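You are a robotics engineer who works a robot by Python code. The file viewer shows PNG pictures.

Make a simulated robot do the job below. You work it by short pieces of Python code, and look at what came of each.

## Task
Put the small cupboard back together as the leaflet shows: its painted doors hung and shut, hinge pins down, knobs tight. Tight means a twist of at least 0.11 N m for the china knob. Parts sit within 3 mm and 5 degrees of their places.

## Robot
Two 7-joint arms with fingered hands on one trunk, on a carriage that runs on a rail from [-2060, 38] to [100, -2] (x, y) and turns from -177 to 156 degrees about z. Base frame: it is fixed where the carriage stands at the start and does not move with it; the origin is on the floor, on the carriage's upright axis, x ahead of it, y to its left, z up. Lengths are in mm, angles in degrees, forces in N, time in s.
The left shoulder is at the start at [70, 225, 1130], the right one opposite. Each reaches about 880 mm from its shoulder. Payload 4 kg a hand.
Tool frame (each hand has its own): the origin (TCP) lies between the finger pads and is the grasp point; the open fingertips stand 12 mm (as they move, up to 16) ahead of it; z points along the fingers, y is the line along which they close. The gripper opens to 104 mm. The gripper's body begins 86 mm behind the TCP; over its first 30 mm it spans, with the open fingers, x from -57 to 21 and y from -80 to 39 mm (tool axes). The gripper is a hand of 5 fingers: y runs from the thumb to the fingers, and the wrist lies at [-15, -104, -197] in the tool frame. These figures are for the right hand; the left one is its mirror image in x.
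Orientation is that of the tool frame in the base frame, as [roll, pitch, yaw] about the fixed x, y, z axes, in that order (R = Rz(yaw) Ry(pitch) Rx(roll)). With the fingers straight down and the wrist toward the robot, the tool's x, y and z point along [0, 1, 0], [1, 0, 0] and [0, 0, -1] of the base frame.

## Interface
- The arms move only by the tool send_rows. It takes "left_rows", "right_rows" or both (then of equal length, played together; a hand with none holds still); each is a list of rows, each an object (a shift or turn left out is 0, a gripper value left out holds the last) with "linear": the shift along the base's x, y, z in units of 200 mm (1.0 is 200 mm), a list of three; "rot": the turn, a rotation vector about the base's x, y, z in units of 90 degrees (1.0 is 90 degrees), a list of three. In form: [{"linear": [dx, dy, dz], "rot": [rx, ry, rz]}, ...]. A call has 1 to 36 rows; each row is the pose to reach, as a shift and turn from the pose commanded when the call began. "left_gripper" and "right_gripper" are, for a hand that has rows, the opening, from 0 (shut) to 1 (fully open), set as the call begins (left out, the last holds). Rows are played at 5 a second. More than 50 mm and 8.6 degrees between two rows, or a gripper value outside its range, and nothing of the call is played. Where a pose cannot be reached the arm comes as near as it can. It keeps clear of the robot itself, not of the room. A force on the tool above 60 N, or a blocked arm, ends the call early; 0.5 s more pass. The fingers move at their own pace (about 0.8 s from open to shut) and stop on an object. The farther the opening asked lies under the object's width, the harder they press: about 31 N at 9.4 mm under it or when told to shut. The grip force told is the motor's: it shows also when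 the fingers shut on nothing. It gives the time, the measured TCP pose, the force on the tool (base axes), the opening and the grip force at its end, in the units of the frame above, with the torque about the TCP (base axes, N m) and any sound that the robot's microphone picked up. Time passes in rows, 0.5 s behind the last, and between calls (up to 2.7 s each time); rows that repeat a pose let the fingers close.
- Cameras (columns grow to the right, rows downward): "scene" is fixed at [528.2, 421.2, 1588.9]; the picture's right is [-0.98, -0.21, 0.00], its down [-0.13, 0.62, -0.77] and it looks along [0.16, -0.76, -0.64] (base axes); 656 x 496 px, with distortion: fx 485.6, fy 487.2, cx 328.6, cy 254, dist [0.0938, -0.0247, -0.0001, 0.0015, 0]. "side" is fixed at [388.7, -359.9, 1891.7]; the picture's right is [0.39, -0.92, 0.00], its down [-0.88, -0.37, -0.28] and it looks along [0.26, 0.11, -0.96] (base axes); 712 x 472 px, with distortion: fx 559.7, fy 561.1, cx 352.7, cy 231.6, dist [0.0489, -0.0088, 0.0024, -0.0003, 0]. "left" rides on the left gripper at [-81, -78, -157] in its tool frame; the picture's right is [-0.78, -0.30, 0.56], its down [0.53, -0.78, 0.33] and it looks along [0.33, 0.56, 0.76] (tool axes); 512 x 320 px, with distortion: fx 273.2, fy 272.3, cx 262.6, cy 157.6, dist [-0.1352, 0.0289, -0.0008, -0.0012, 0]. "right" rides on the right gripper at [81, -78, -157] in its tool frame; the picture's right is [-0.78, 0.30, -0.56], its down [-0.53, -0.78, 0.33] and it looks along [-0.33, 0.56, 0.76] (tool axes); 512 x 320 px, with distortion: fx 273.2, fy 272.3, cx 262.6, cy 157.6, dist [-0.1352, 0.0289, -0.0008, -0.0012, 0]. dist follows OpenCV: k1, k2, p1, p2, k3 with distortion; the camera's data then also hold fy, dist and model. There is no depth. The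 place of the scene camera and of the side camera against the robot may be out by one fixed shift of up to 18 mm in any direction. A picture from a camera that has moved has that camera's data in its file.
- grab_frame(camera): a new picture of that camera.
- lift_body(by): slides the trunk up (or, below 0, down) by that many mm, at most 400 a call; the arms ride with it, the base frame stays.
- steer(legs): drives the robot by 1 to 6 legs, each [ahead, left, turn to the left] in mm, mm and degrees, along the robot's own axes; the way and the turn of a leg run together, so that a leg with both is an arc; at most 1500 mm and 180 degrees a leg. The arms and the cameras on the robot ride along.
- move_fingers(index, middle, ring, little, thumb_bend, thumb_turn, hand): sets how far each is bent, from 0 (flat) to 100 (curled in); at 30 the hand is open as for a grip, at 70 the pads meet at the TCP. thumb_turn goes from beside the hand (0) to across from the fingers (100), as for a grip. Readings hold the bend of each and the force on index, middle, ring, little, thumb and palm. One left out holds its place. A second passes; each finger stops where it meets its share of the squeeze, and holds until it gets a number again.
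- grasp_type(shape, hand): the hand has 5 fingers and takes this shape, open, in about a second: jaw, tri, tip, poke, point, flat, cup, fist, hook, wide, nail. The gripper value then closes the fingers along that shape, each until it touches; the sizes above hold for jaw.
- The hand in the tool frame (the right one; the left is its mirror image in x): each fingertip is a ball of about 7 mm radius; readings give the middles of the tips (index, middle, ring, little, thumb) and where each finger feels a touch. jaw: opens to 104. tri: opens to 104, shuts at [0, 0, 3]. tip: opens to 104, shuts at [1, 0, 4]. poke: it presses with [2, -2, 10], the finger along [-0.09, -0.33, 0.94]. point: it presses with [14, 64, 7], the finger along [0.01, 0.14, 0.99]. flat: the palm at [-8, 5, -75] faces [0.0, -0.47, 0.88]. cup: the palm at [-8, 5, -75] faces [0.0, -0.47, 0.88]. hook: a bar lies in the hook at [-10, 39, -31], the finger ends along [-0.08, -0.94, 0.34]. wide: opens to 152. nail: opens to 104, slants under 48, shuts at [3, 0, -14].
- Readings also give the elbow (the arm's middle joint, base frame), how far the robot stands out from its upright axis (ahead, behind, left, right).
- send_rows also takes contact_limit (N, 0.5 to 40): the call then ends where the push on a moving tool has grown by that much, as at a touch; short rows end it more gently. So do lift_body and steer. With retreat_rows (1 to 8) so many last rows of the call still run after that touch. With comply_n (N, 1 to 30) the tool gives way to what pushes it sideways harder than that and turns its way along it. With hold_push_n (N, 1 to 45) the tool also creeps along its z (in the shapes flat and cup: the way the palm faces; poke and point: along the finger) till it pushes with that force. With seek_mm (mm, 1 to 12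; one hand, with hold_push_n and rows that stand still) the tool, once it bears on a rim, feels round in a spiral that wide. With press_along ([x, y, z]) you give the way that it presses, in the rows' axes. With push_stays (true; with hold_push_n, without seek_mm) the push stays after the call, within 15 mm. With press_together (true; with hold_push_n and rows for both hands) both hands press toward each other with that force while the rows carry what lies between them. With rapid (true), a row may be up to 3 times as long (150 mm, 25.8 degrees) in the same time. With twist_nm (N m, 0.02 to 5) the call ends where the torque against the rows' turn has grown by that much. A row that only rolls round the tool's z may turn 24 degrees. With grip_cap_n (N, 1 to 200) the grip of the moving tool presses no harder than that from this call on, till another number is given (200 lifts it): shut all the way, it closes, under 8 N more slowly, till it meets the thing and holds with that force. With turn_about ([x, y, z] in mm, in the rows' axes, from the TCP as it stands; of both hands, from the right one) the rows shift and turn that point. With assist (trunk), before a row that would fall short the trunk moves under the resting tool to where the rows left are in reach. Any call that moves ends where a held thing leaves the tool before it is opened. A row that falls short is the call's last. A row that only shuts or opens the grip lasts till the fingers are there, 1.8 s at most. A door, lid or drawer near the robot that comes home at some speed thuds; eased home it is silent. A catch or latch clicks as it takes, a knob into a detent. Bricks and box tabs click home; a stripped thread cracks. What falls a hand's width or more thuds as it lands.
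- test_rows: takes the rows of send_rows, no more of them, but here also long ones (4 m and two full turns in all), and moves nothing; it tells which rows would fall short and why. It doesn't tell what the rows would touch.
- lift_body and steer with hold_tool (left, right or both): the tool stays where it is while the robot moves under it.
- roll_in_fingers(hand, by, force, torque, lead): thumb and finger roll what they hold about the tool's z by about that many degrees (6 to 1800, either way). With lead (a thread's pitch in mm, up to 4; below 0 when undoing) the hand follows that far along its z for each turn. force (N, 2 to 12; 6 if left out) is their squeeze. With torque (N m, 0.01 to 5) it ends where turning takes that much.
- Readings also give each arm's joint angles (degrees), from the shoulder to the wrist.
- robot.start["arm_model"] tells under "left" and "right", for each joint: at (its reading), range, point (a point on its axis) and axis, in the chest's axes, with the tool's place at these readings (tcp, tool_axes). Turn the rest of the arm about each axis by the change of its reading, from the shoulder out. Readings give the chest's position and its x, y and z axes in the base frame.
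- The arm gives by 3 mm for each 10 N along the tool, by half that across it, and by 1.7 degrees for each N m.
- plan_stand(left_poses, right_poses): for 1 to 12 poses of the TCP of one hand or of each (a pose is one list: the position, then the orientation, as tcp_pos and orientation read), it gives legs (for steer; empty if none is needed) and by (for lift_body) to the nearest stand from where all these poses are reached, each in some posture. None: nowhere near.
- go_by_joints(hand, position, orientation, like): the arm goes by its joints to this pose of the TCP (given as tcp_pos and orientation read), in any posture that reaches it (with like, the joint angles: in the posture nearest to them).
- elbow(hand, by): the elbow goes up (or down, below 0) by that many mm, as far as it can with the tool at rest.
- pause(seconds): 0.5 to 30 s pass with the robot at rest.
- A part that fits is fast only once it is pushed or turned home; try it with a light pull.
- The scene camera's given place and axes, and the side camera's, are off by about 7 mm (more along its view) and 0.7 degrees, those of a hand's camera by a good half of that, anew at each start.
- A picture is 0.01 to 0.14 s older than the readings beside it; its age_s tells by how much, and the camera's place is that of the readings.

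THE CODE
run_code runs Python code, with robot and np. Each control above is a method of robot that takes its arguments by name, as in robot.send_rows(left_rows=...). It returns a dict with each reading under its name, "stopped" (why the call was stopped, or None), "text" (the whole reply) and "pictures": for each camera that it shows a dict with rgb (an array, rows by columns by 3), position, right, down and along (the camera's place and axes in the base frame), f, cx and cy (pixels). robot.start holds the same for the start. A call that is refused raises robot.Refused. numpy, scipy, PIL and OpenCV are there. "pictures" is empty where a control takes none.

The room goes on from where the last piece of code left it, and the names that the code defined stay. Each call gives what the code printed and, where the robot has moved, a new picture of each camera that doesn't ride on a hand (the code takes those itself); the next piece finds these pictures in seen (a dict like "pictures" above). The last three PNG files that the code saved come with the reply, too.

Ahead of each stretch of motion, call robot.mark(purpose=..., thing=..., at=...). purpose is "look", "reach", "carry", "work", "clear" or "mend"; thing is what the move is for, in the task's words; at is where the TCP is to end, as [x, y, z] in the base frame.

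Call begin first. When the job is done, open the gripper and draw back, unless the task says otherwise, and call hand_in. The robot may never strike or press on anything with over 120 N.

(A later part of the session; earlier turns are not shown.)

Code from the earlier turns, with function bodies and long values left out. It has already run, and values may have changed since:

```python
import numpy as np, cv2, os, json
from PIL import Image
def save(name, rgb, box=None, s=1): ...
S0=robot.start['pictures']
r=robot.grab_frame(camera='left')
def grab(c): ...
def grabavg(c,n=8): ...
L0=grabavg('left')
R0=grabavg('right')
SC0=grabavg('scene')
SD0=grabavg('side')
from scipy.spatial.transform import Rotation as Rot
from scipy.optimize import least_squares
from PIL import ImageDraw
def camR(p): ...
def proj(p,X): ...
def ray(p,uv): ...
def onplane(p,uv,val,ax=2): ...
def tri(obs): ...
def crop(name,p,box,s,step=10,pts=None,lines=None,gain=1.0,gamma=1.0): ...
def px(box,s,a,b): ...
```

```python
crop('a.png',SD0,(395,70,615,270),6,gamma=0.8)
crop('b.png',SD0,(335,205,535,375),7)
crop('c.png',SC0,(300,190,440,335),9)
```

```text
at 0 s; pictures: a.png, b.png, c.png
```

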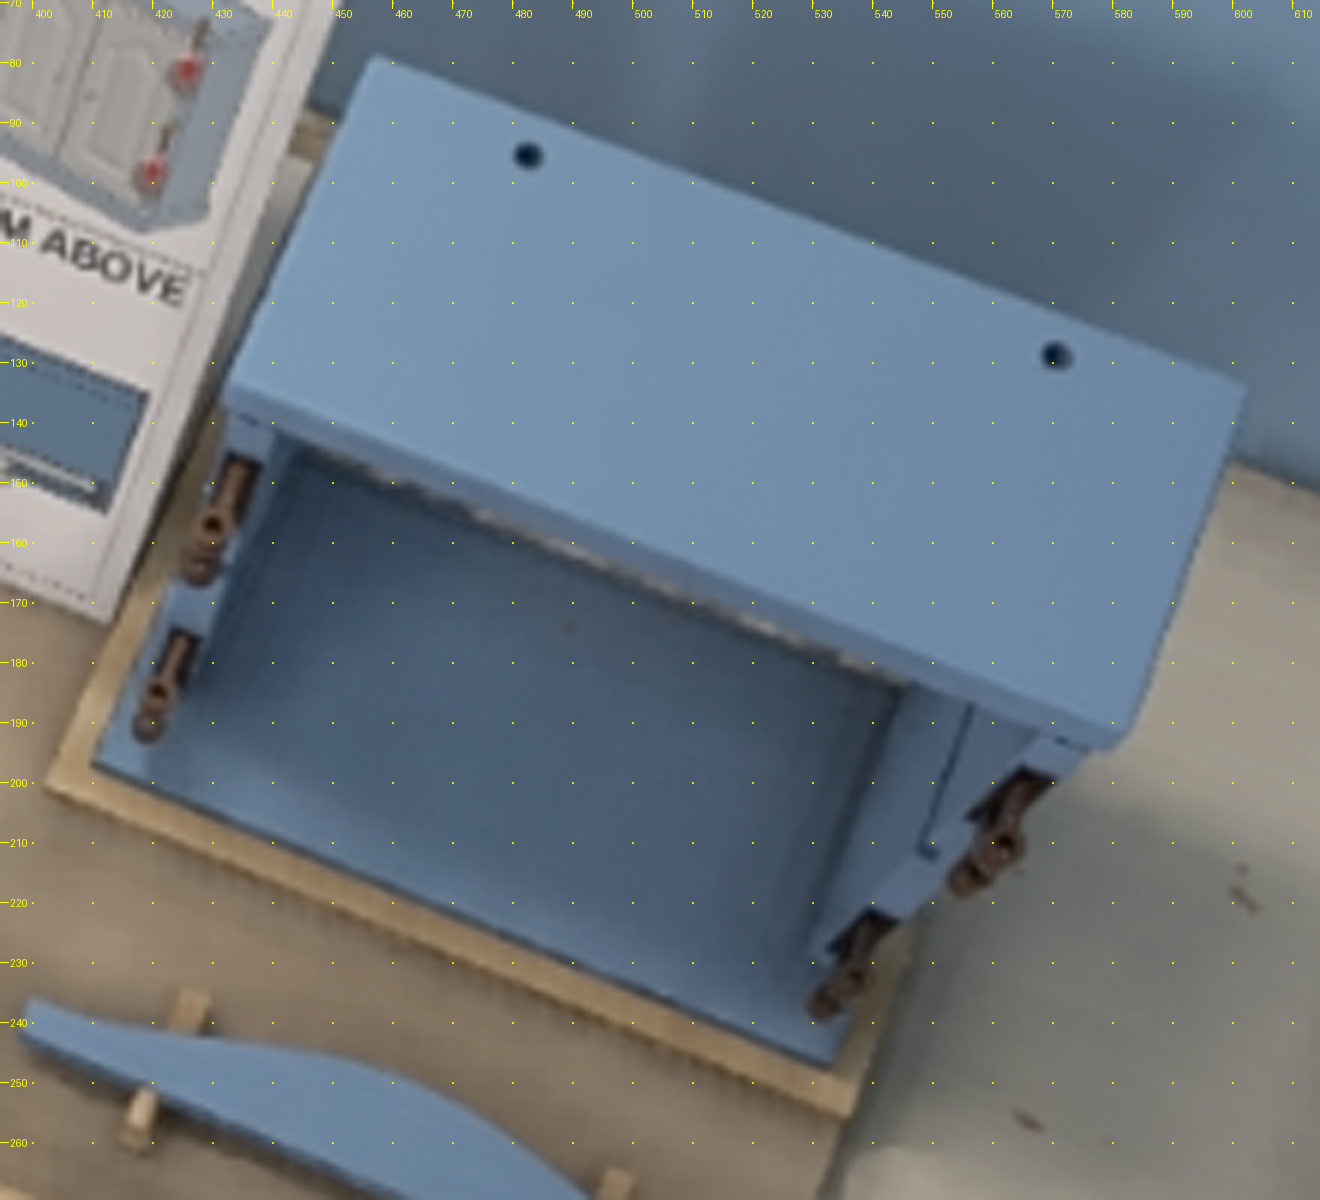

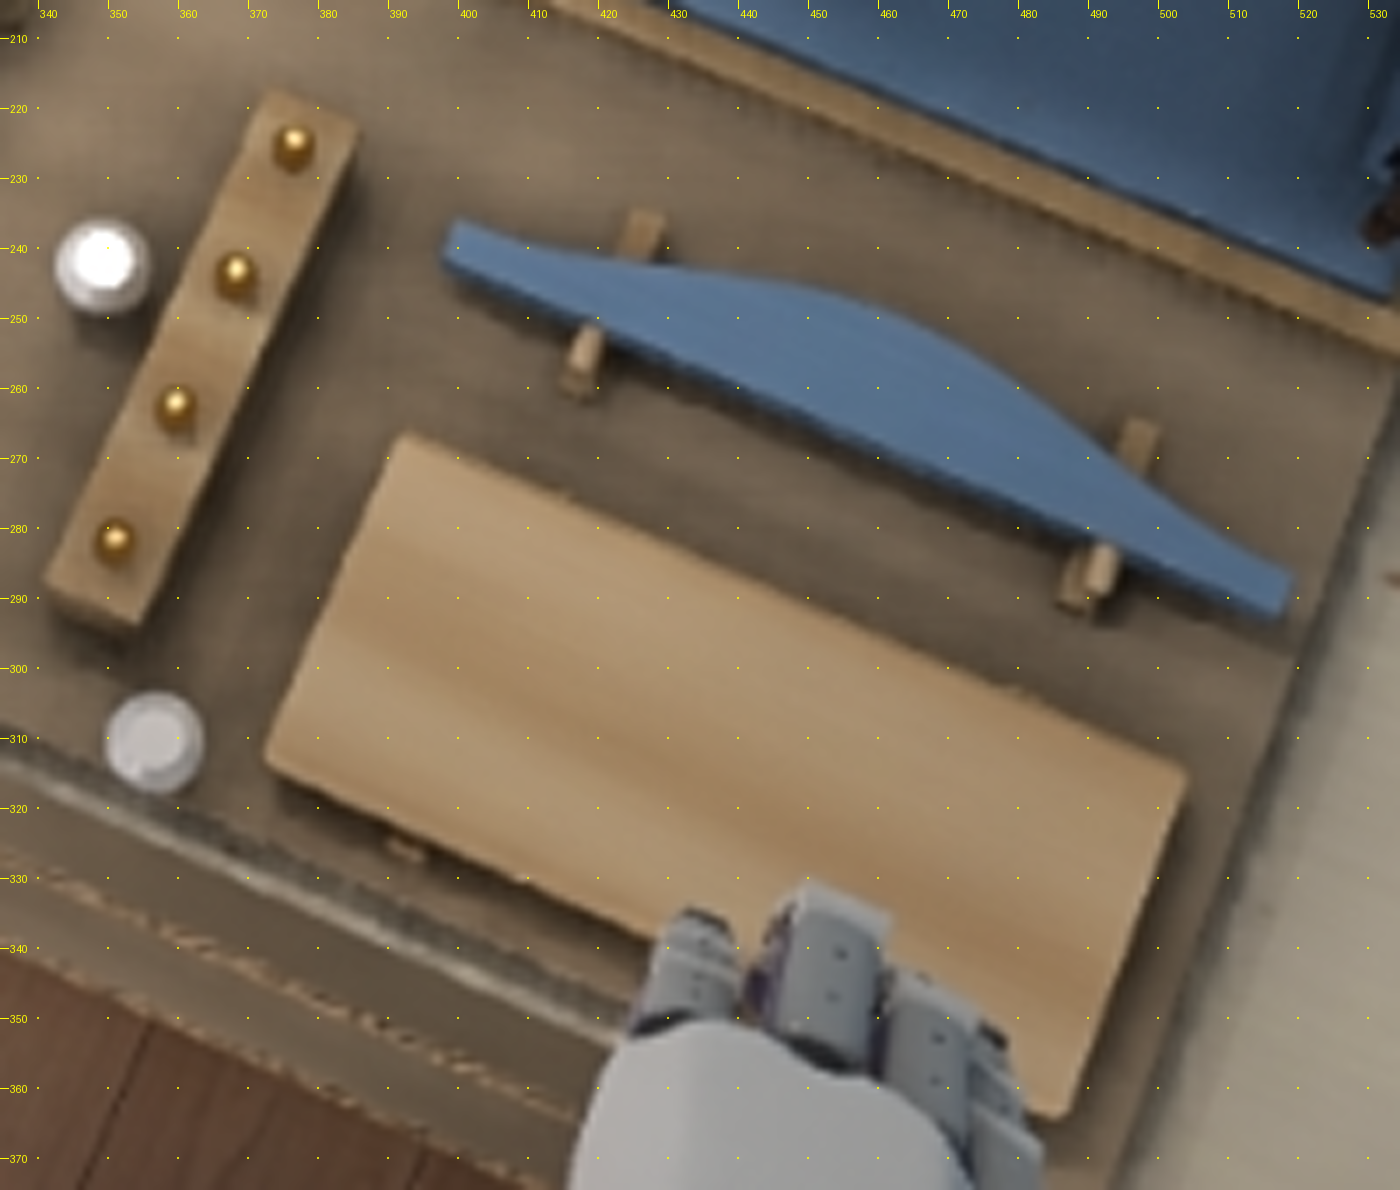

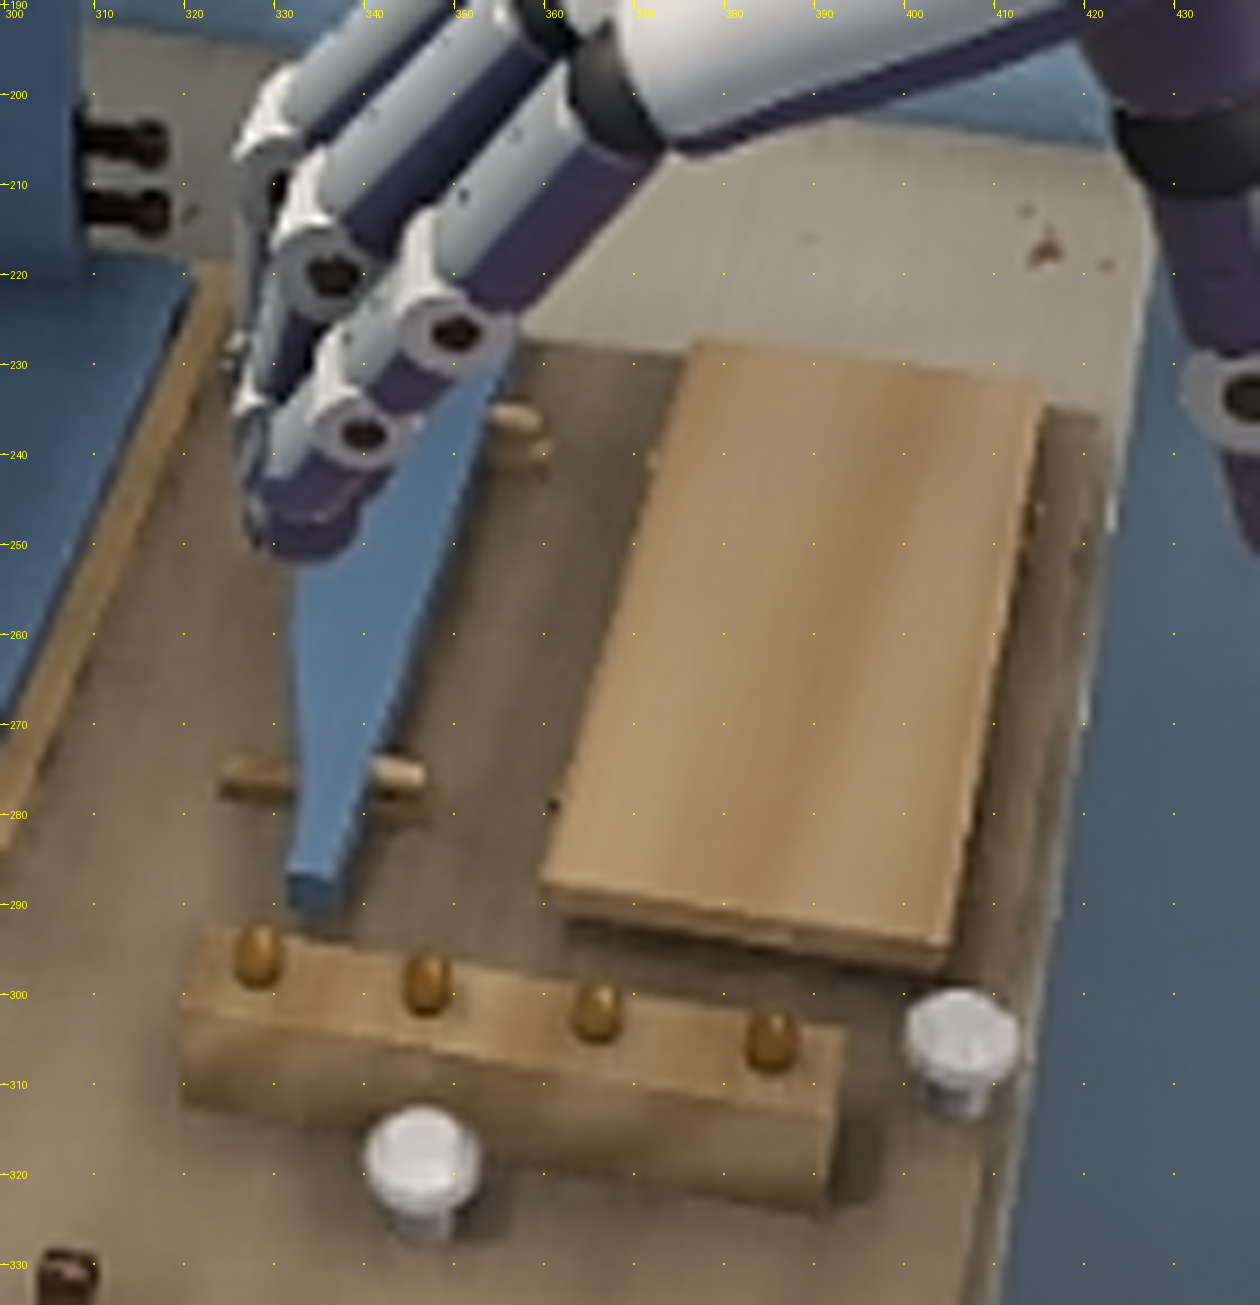

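```python
crop('a.png',L0,(290,110,512,280),6)
crop('b.png',R0,(0,0,200,180),7)
crop('c.png',R0,(160,0,370,240),6)
```

```text
at 0 s; pictures: a.png, b.png, c.png
```

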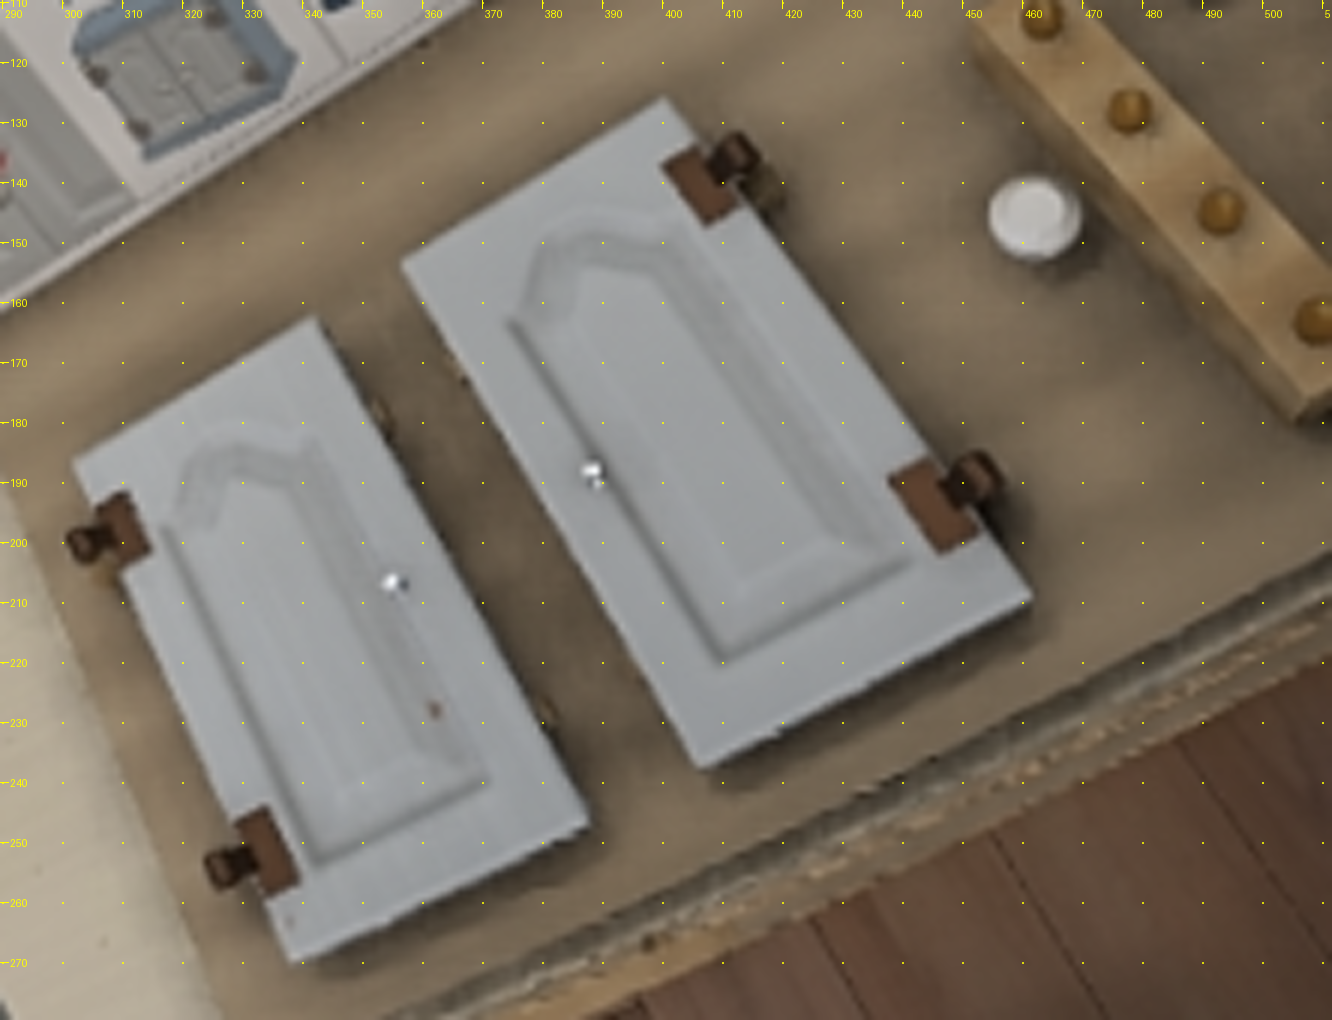

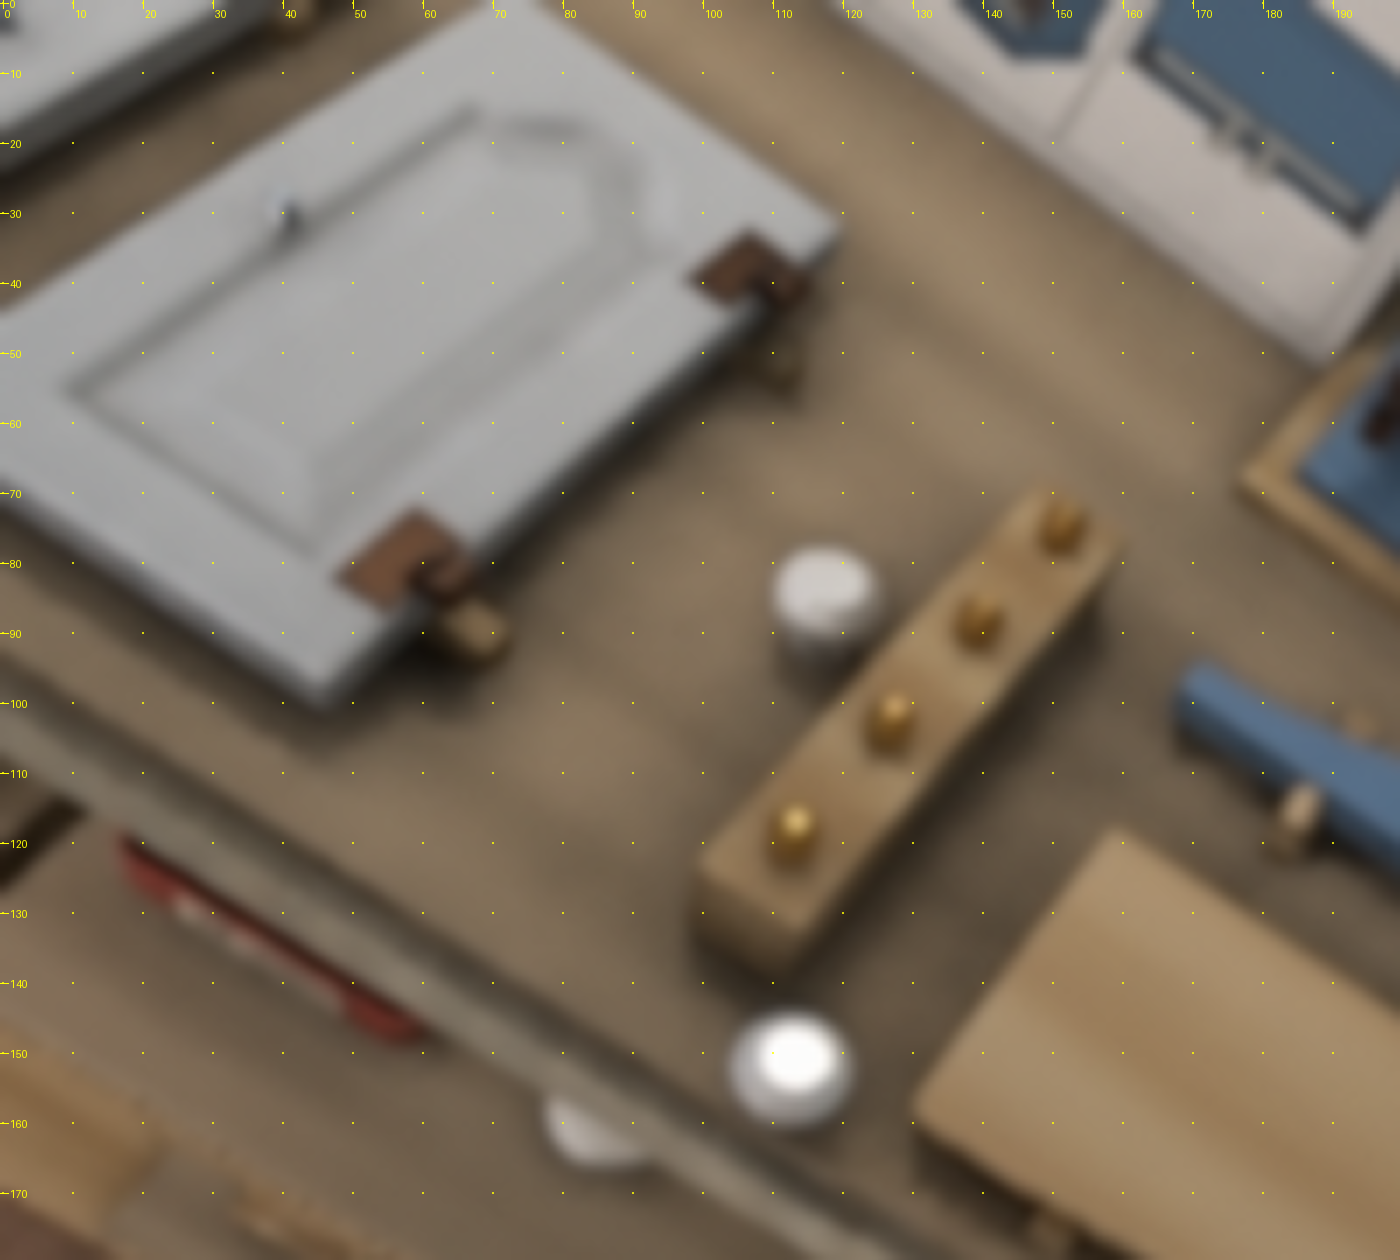

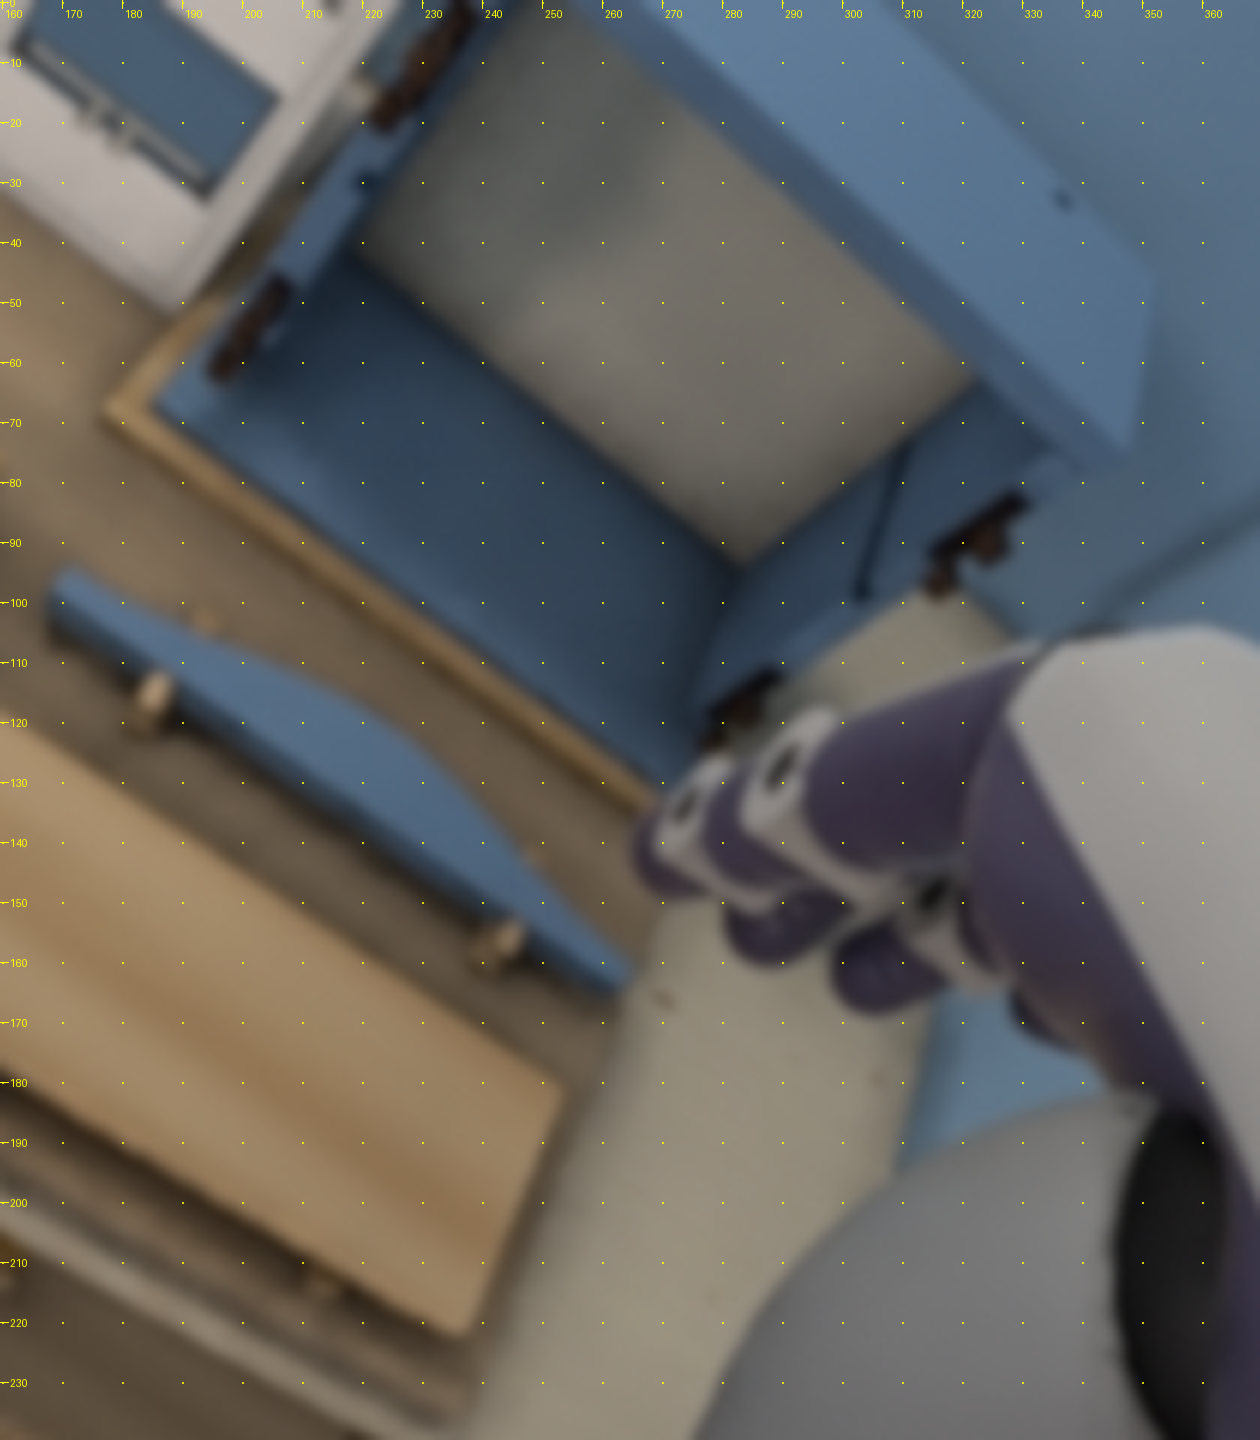

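```python
VIEWS={'sd0':('side',SD0),'sc0':('scene',SC0),'l0':('left',L0),'r0':('right',R0)}
OBS={
'DL_to':dict(sd0=(226.3,136.2),sc0=(240.3,454.3),l0=(301.3,186.3)),
'DL_ti':dict(sd0=(274.3,156.3),sc0=(264.0,395.7),l0=(342.2,162)),
'DL_bi':dict(sd0=(228.3,245.3),sc0=(377.7,420.2),l0=(388,247)),
'DL_bo':dict(sd0=(178,222),sc0=(366.7,485.5),l0=(338,270.5)),
'DL_spot':dict(sd0=(228,214.5),sc0=(342.5,428.8),l0=(362.1,227.8)),
'DR_ti':dict(sd0=(290.2,163.2),sc0=(271,378.2),l0=(356.2,153.6)),
'DR_to':dict(sd0=(339.2,183.3),sc0=(289,333.3),l0=(400.2,125.5),r0=(120,31.8)),
'DR_bo':dict(sd0=(296,274.7),sc0=(389.8,351.8),l0=(462,209),r0=(45,99)),
'DR_bi':dict(sd0=(244.8,251.8),sc0=(381,401.3),l0=(406.7,238)),
'P1':dict(sd0=(376.4,225.7),sc0=(328.2,295.8),l0=(463,112.5),r0=(151.2,75)),
'P2':dict(sd0=(368.2,244),sc0=(347,298.8),l0=(477.8,128),r0=(139.2,88.5)),
'P3':dict(sd0=(359.6,262.9),sc0=(366,302),l0=(493,144.7),r0=(126.7,102.8)),
'P4':dict(sd0=(351,282),sc0=(385.3,305.3),l0=(509,163),r0=(112.8,118.5)),
'K1':dict(sd0=(349.2,242.6),sc0=(346.5,318.6),l0=(462,145.8),r0=(117.3,84.3)),
'K2':dict(sd0=(356.7,310.5),sc0=(406.4,305.3),r0=(112.5,152.2)),
'SH_fl':dict(sd0=(392,266),sc0=(359.7,287.2),r0=(159,117.5)),
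'SH_nl':dict(sd0=(372,313),sc0=(405.3,294.5),r0=(130,158.3)),
'SH_fr':dict(sd0=(504.5,314.5),sc0=(376.7,227.3),r0=(254,181)),
'SH_nr':dict(sd0=(486.5,365),sc0=(416,232),r0=(237,223)),
'T_fl':dict(sd0=(432,133.3),sc0=(271,197.3)),
'T_bl':dict(sd0=(457,78.5),sc0=(219,190.7)),
'T_br':dict(sd0=(602.7,133.7),sc0=(261.3,134.5),r0=(352.5,46)),
'T_fr':dict(sd0=(583,191.5),sc0=(306.3,139),r0=(348,73.5)),
'H_l':dict(sd0=(482.6,95.5),sc0=(234.6,178)),
'H_r':dict(sd0=(570.6,128.9),sc0=(259.6,144.1),r0=(336.7,32.8)),
'B_fl':dict(sd0=(409.7,196.7),sc0=(293.3,285),r0=(184.7,66.5)),
'F_fl':dict(sd0=(402,200.5),sc0=(296.5,291.5),r0=(176.5,68)),
'CR_lb':dict(sd0=(397.5,241.8),sc0=(336.7,286.9),r0=(167.3,99.5)),
'CR_lt':dict(sd0=(400,235.5),sc0=(331.4,286.1),r0=(171.3,93.5)),
'BK_nl':dict(sd0=(340.8,287.3),sc0=(392.5,313.3),r0=(99.5,122.8)),
'BK_nr':dict(sd0=(354.3,293.5),sc0=(393.7,304),r0=(113,131.5)),
'BK_fl':dict(sd0=(373,217),sc0=(319.5,301.3)),
'BK_fr':dict(sd0=(386,222),sc0=(322.5,292.3),r0=(160.5,77)),
'LF_br':dict(sd0=(412.8,173.3),sc0=(268.8,290),r0=(188.3,52.5)),
'hUL':dict(sd0=(430,157),sc0=(284.7,213.3)),
'hLL':dict(sd0=(420.8,184.8),sc0=(289.2,262)),
'hUR':dict(sd0=(562,210.8),sc0=(314.7,158.3)),
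'hLR':dict(sd0=(536.8,232.3),sc0=(316.2,203.8)),
'scrL':dict(sd0=(240.6,195.8),sc0=(319.3,414.5),l0=(354.7,206.6)),
'scrR':dict(sd0=(274.7,210.7),sc0=(329.8,377.5),l0=(388.2,188)),
}
CAL={c:np.zeros(6) for c in ('side','scene','left','right')}
def corr(cam,p,c=None):
    c=CAL[cam] if c is None else c
    R=camR(p); q=dict(p)
    q['position']=np.array(p['position'],float)+c[:3]@R
    R2=Rot.from_rotvec(np.radians(c[3:])).as_matrix()@R
    q['right'],q['down'],q['along']=R2; return q
def BA(extra=None,sig=0.4,verbose=True):
    names=list(OBS); cams=list(CAL)
    X0=np.array([tri([(corr(*VIEWS[v]),uv) for v,uv in OBS[n].items()])[0] if len(OBS[n])>1 else PTS[n] for n in names])
    byv={v:[(i,OBS[n][v]) for i,n in enumerate(names) if v in OBS[n]] for v in VIEWS}
    def f(x):
        C={c:x[6*i:6*i+6] for i,c in enumerate(cams)}; X=x[24:].reshape(-1,3); r=[]
        for v,l in byv.items():
            if not l: continue
            cam,p=VIEWS[v]; q=corr(cam,p,C[cam])
            r.append(((proj(q,X[[i for i,_ in l]])-np.array([u for _,u in l]))/sig).ravel())
        for c in cams:
            s=np.array([10,10,12,.5,.5,.5]) if c in('side','scene') else np.array([2.3,2.3,3,.25,.25,.25])
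            r.append(C[c]/s)
        if extra: r.append(np.ravel(extra(dict(zip(names,X)),C)))
        return np.concatenate(r)
    s=least_squares(f,np.r_[np.concatenate([CAL[c] for c in cams]),X0.ravel()],loss='soft_l1',f_scale=2)
    for i,c in enumerate(cams): CAL[c]=s.x[6*i:6*i+6]
    P=dict(zip(names,s.x[24:].reshape(-1,3)))
    if verbose:
        for c in cams: print(c,CAL[c].round(2))
        for n in names: print(n,P[n].round(1),{v:tuple((proj(corr(*VIEWS[v]),P[n])[0]-uv).round(1)) for v,uv in OBS[n].items() if np.abs(proj(corr(*VIEWS[v]),P[n])[0]-uv).max()>0.6})
    return P
def ex(P,C):
    r=[]
    for g in (['DL_to','DL_ti','DL_bi','DL_bo','DR_to','DR_ti','DR_bi','DR_bo'],['SH_fl','SH_nl','SH_fr','SH_nr'],['T_fl','T_bl','T_br','T_fr','H_l','H_r'],['P1','P2','P3','P4'],['K1','K2']):
        z=np.array([P[n][2] for n in g]); r+=list((z-z.mean())/0.3)
    r+=list((P['hUL']-P['hLL'])[:2]/0.5)+list((P['hUR']-P['hLR'])[:2]/0.5)+[(P['hUL']-P['hUR'])[2]/.3,(P['hLL']-P['hLR'])[2]/.3]
    return r
np.set_printoptions(suppress=True,linewidth=160)
PTS=BA(ex)
```

```text
side [ 4.75 -3.11 -9.65  0.41 -0.02  0.33]
scene [ 6.42 -5.23 -0.43  0.25  1.09  0.34]
left [-0.19 -1.15 -2.22 -0.26 -0.19 -0.17]
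right [-2.41  0.06  1.81 -0.04 -0.09  0.06]
DL_to [750.8  66.1 862.9] {}
DL_ti [749.1 -41.5 862.8] {}
DL_bi [549.5 -38.8 862.8] {'sd0': (np.float64(-0.3), np.float64(-0.8))}
DL_bo [551.1  69.2 862.9] {}
DL_spot [603.8 -11.4 861.2] {}
DR_ti [748.3 -77.4 862.9] {}
DR_to [ 747.7 -184.5  862.9] {}
DR_bo [ 547.4 -182.8  862.8] {}
DR_bi [549.2 -75.1 862.8] {}
P1 [ 691.4 -286.6  879.9] {}
P2 [ 651.4 -286.4  879.9] {}
P3 [ 611.9 -285.9  880. ] {}
P4 [ 572.4 -285.2  880. ] {}
K1 [ 644.8 -249.9  860.7] {}
K2 [ 530.7 -314.6  860.6] {}
SH_fl [ 634.1 -343.3  862.9] {}
SH_nl [ 536.7 -342.9  862.9] {}
SH_fr [ 631.3 -568.   862.8] {}
SH_nr [ 533.1 -567.   862.9] {}
T_fl [ 810.7 -325.  1080.4] {}
T_bl [ 918.5 -327.2 1080.3] {}
T_br [ 915.8 -574.9 1080.2] {}
T_fr [ 809.2 -574.6 1080.5] {'r0': (np.float64(-0.2), np.float64(0.7))}
H_l [ 905.5 -376.8 1080.4] {}
H_r [ 903.9 -526.2 1080.4] {}
B_fl [ 778.4 -323.   858.7] {}
F_fl [ 767.7 -311.4  851.8] {}
CR_lb [ 682.8 -335.6  859.3] {'sc0': (np.float64(0.4), np.float64(0.7)), 'r0': (np.float64(0.5), np.float64(-0.8))}
CR_lt [ 695.8 -335.   862. ] {}
BK_nl [ 556.3 -272.   874.4] {'sc0': (np.float64(-0.6), np.float64(-0.2))}
BK_nr [ 556.  -298.   874.8] {}
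BK_fl [ 706.8 -273.7  872.8] {}
BK_fr [ 707.  -300.8  872.4] {}
LF_br [ 831.8 -309.2  845.7] {}
hUL [ 789.2 -335.5 1039.6] {}
hLL [ 788.9 -335.6  912.8] {}
hUR [ 785.7 -564.  1039.5] {}
hLR [ 785.7 -564.   912.8] {}
scrL [644.9 -20.6 873.3] {}
scrR [643.8 -94.6 873.6] {}
at 0 s; pictures: none, as the robot has not moved
```

```python
def Rof(o): return Rot.from_euler('xyz',o,degrees=True).as_matrix()
ST=dict(robot.start)
def tips(h,r=None):
    r=r or ST
    return np.array(r[h+'_tcp_pos'])+np.array(r[h+'_fingertips'])@Rof(r[h+'_orientation']).T
def circ(q,X,rad):
    d=X-q['position']; d/=np.linalg.norm(d); a=np.cross(d,[0.3,0.2,1]); a/=np.linalg.norm(a); b=np.cross(d,a)
    t=np.linspace(0,2*np.pi,25); return proj(q,X+rad*(np.outer(np.cos(t),a)+np.outer(np.sin(t),b)))
q=corr('scene',SC0); crop('a.png',q,(310,170,470,270),8,lines=[circ(q,X,7) for X in tips('left')])
q=corr('side',SD0); crop('b.png',q,(70,70,200,220),8,lines=[circ(q,X,7) for X in tips('left')])
q=corr('left',L0); crop('c.png',q,(180,110,330,320),6,lines=[circ(q,X,7) for X in tips('left')])
```

```text
at 0 s; pictures: a.png, b.png, c.png
```

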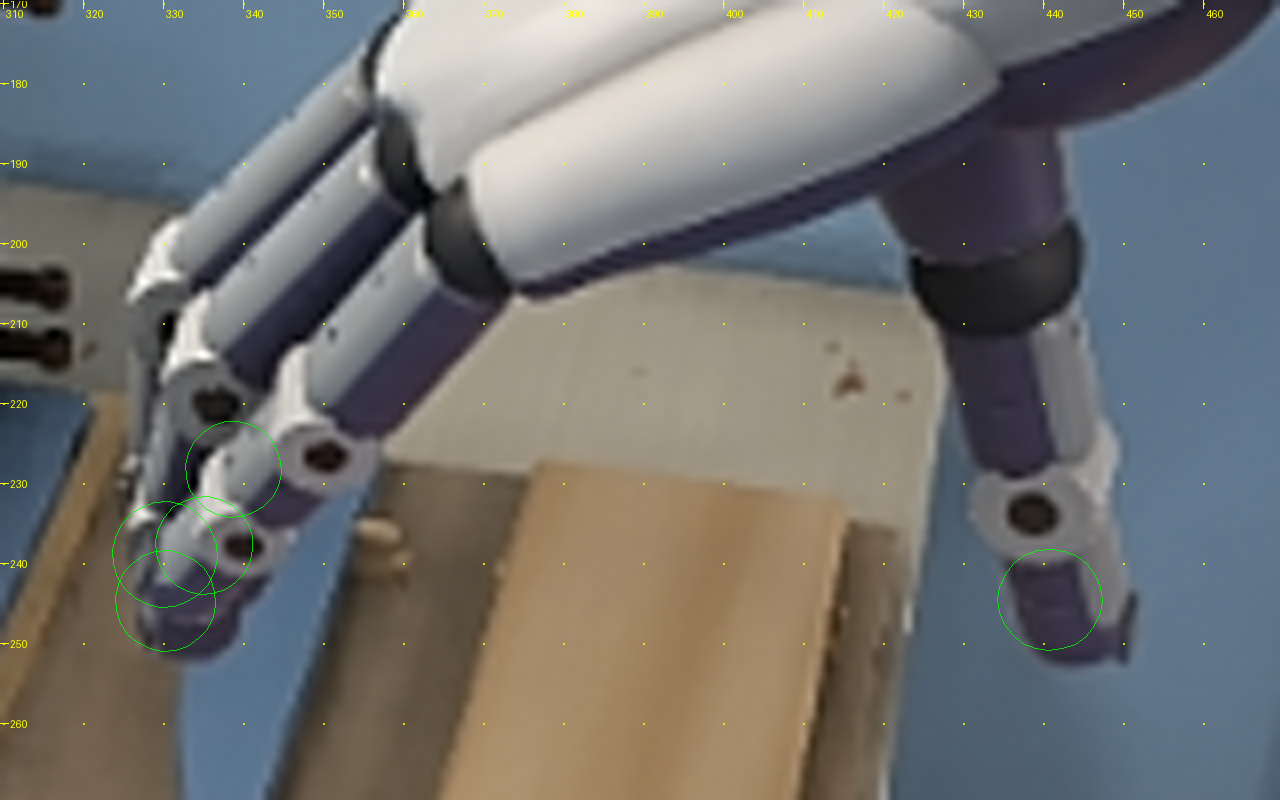

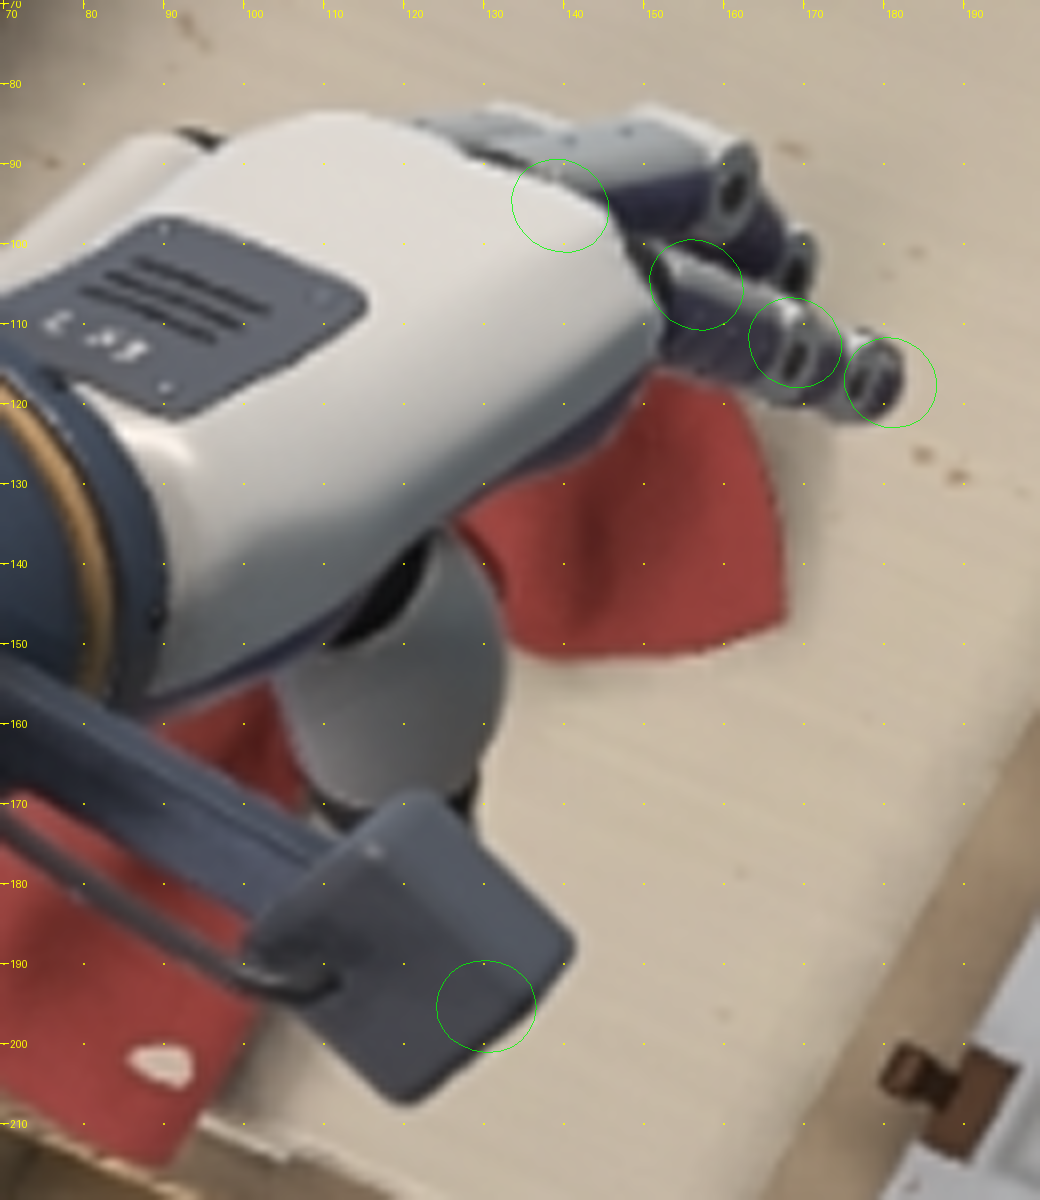

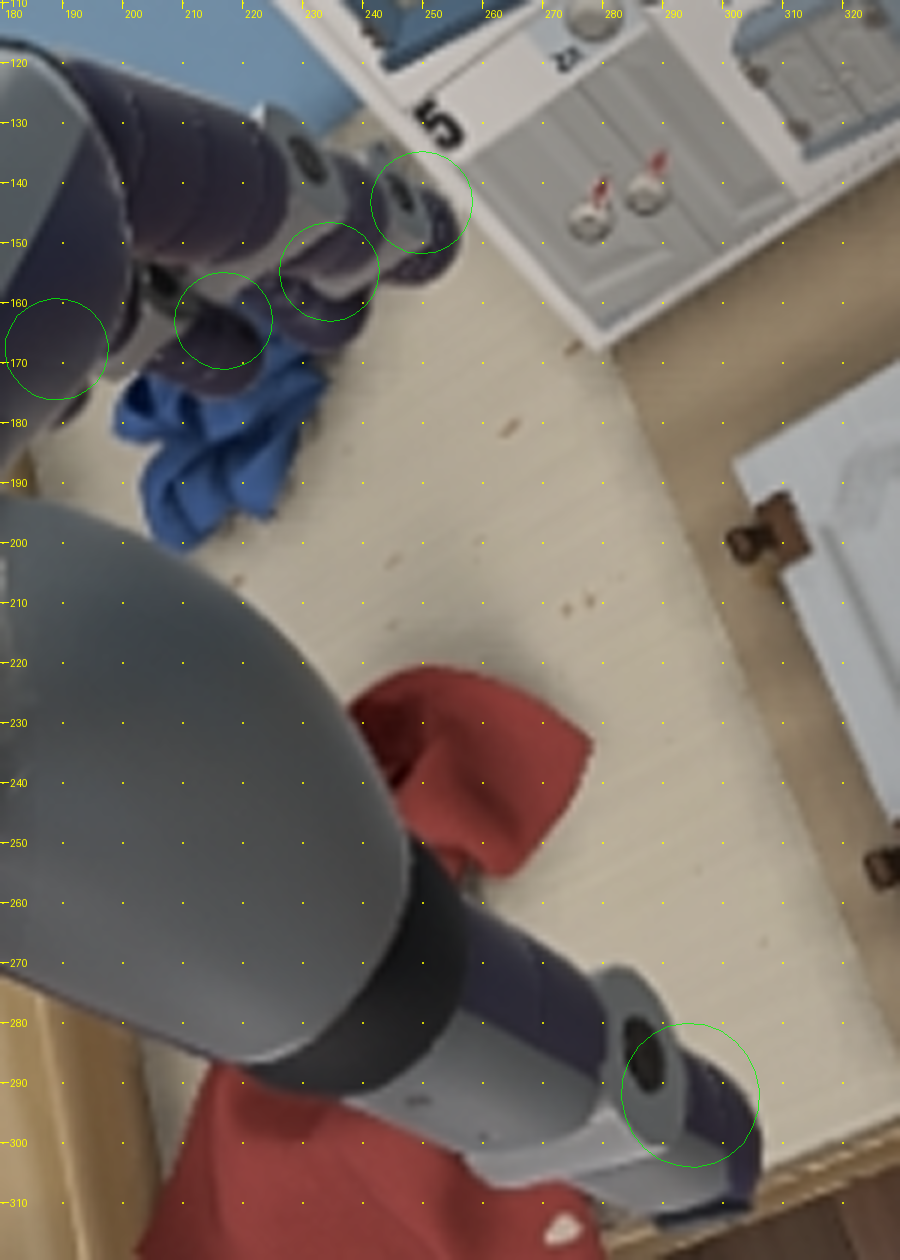

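```python
crop('a.png',SD0,(380,100,712,472),4,step=20)
crop('b.png',SC0,(0,0,656,496),2,step=50)
crop('c.png',L0,(390,0,512,130),10,gamma=0.8)
sd=corr('side',SD0); sc=corr('scene',SC0)
for n,a,b in [('mat_nr',(492.3,378.5),(421.7,235.5)),('spot',(543,388.5),(415.7,217.2)),('spot2',(602,219),(320.5,213.2))]:
    print(n,tri([(sd,a),(sc,b)]))
```

```text
mat_nr (array([ 518.39806659, -589.39430327,  838.50392601]), [array([ 0.1, -0.1]), array([0.1, 0. ])])
spot (array([ 540.43245937, -682.27558396,  827.06613989]), [array([ 0.1, -0.3]), array([0.2, 0.1])])
spot2 (array([ 845.89332671, -680.44501723,  826.47038983]), [array([-12.7,  20.8]), array([-14.1,  -8.8])])
at 0 s; pictures: a.png, b.png, c.png
```

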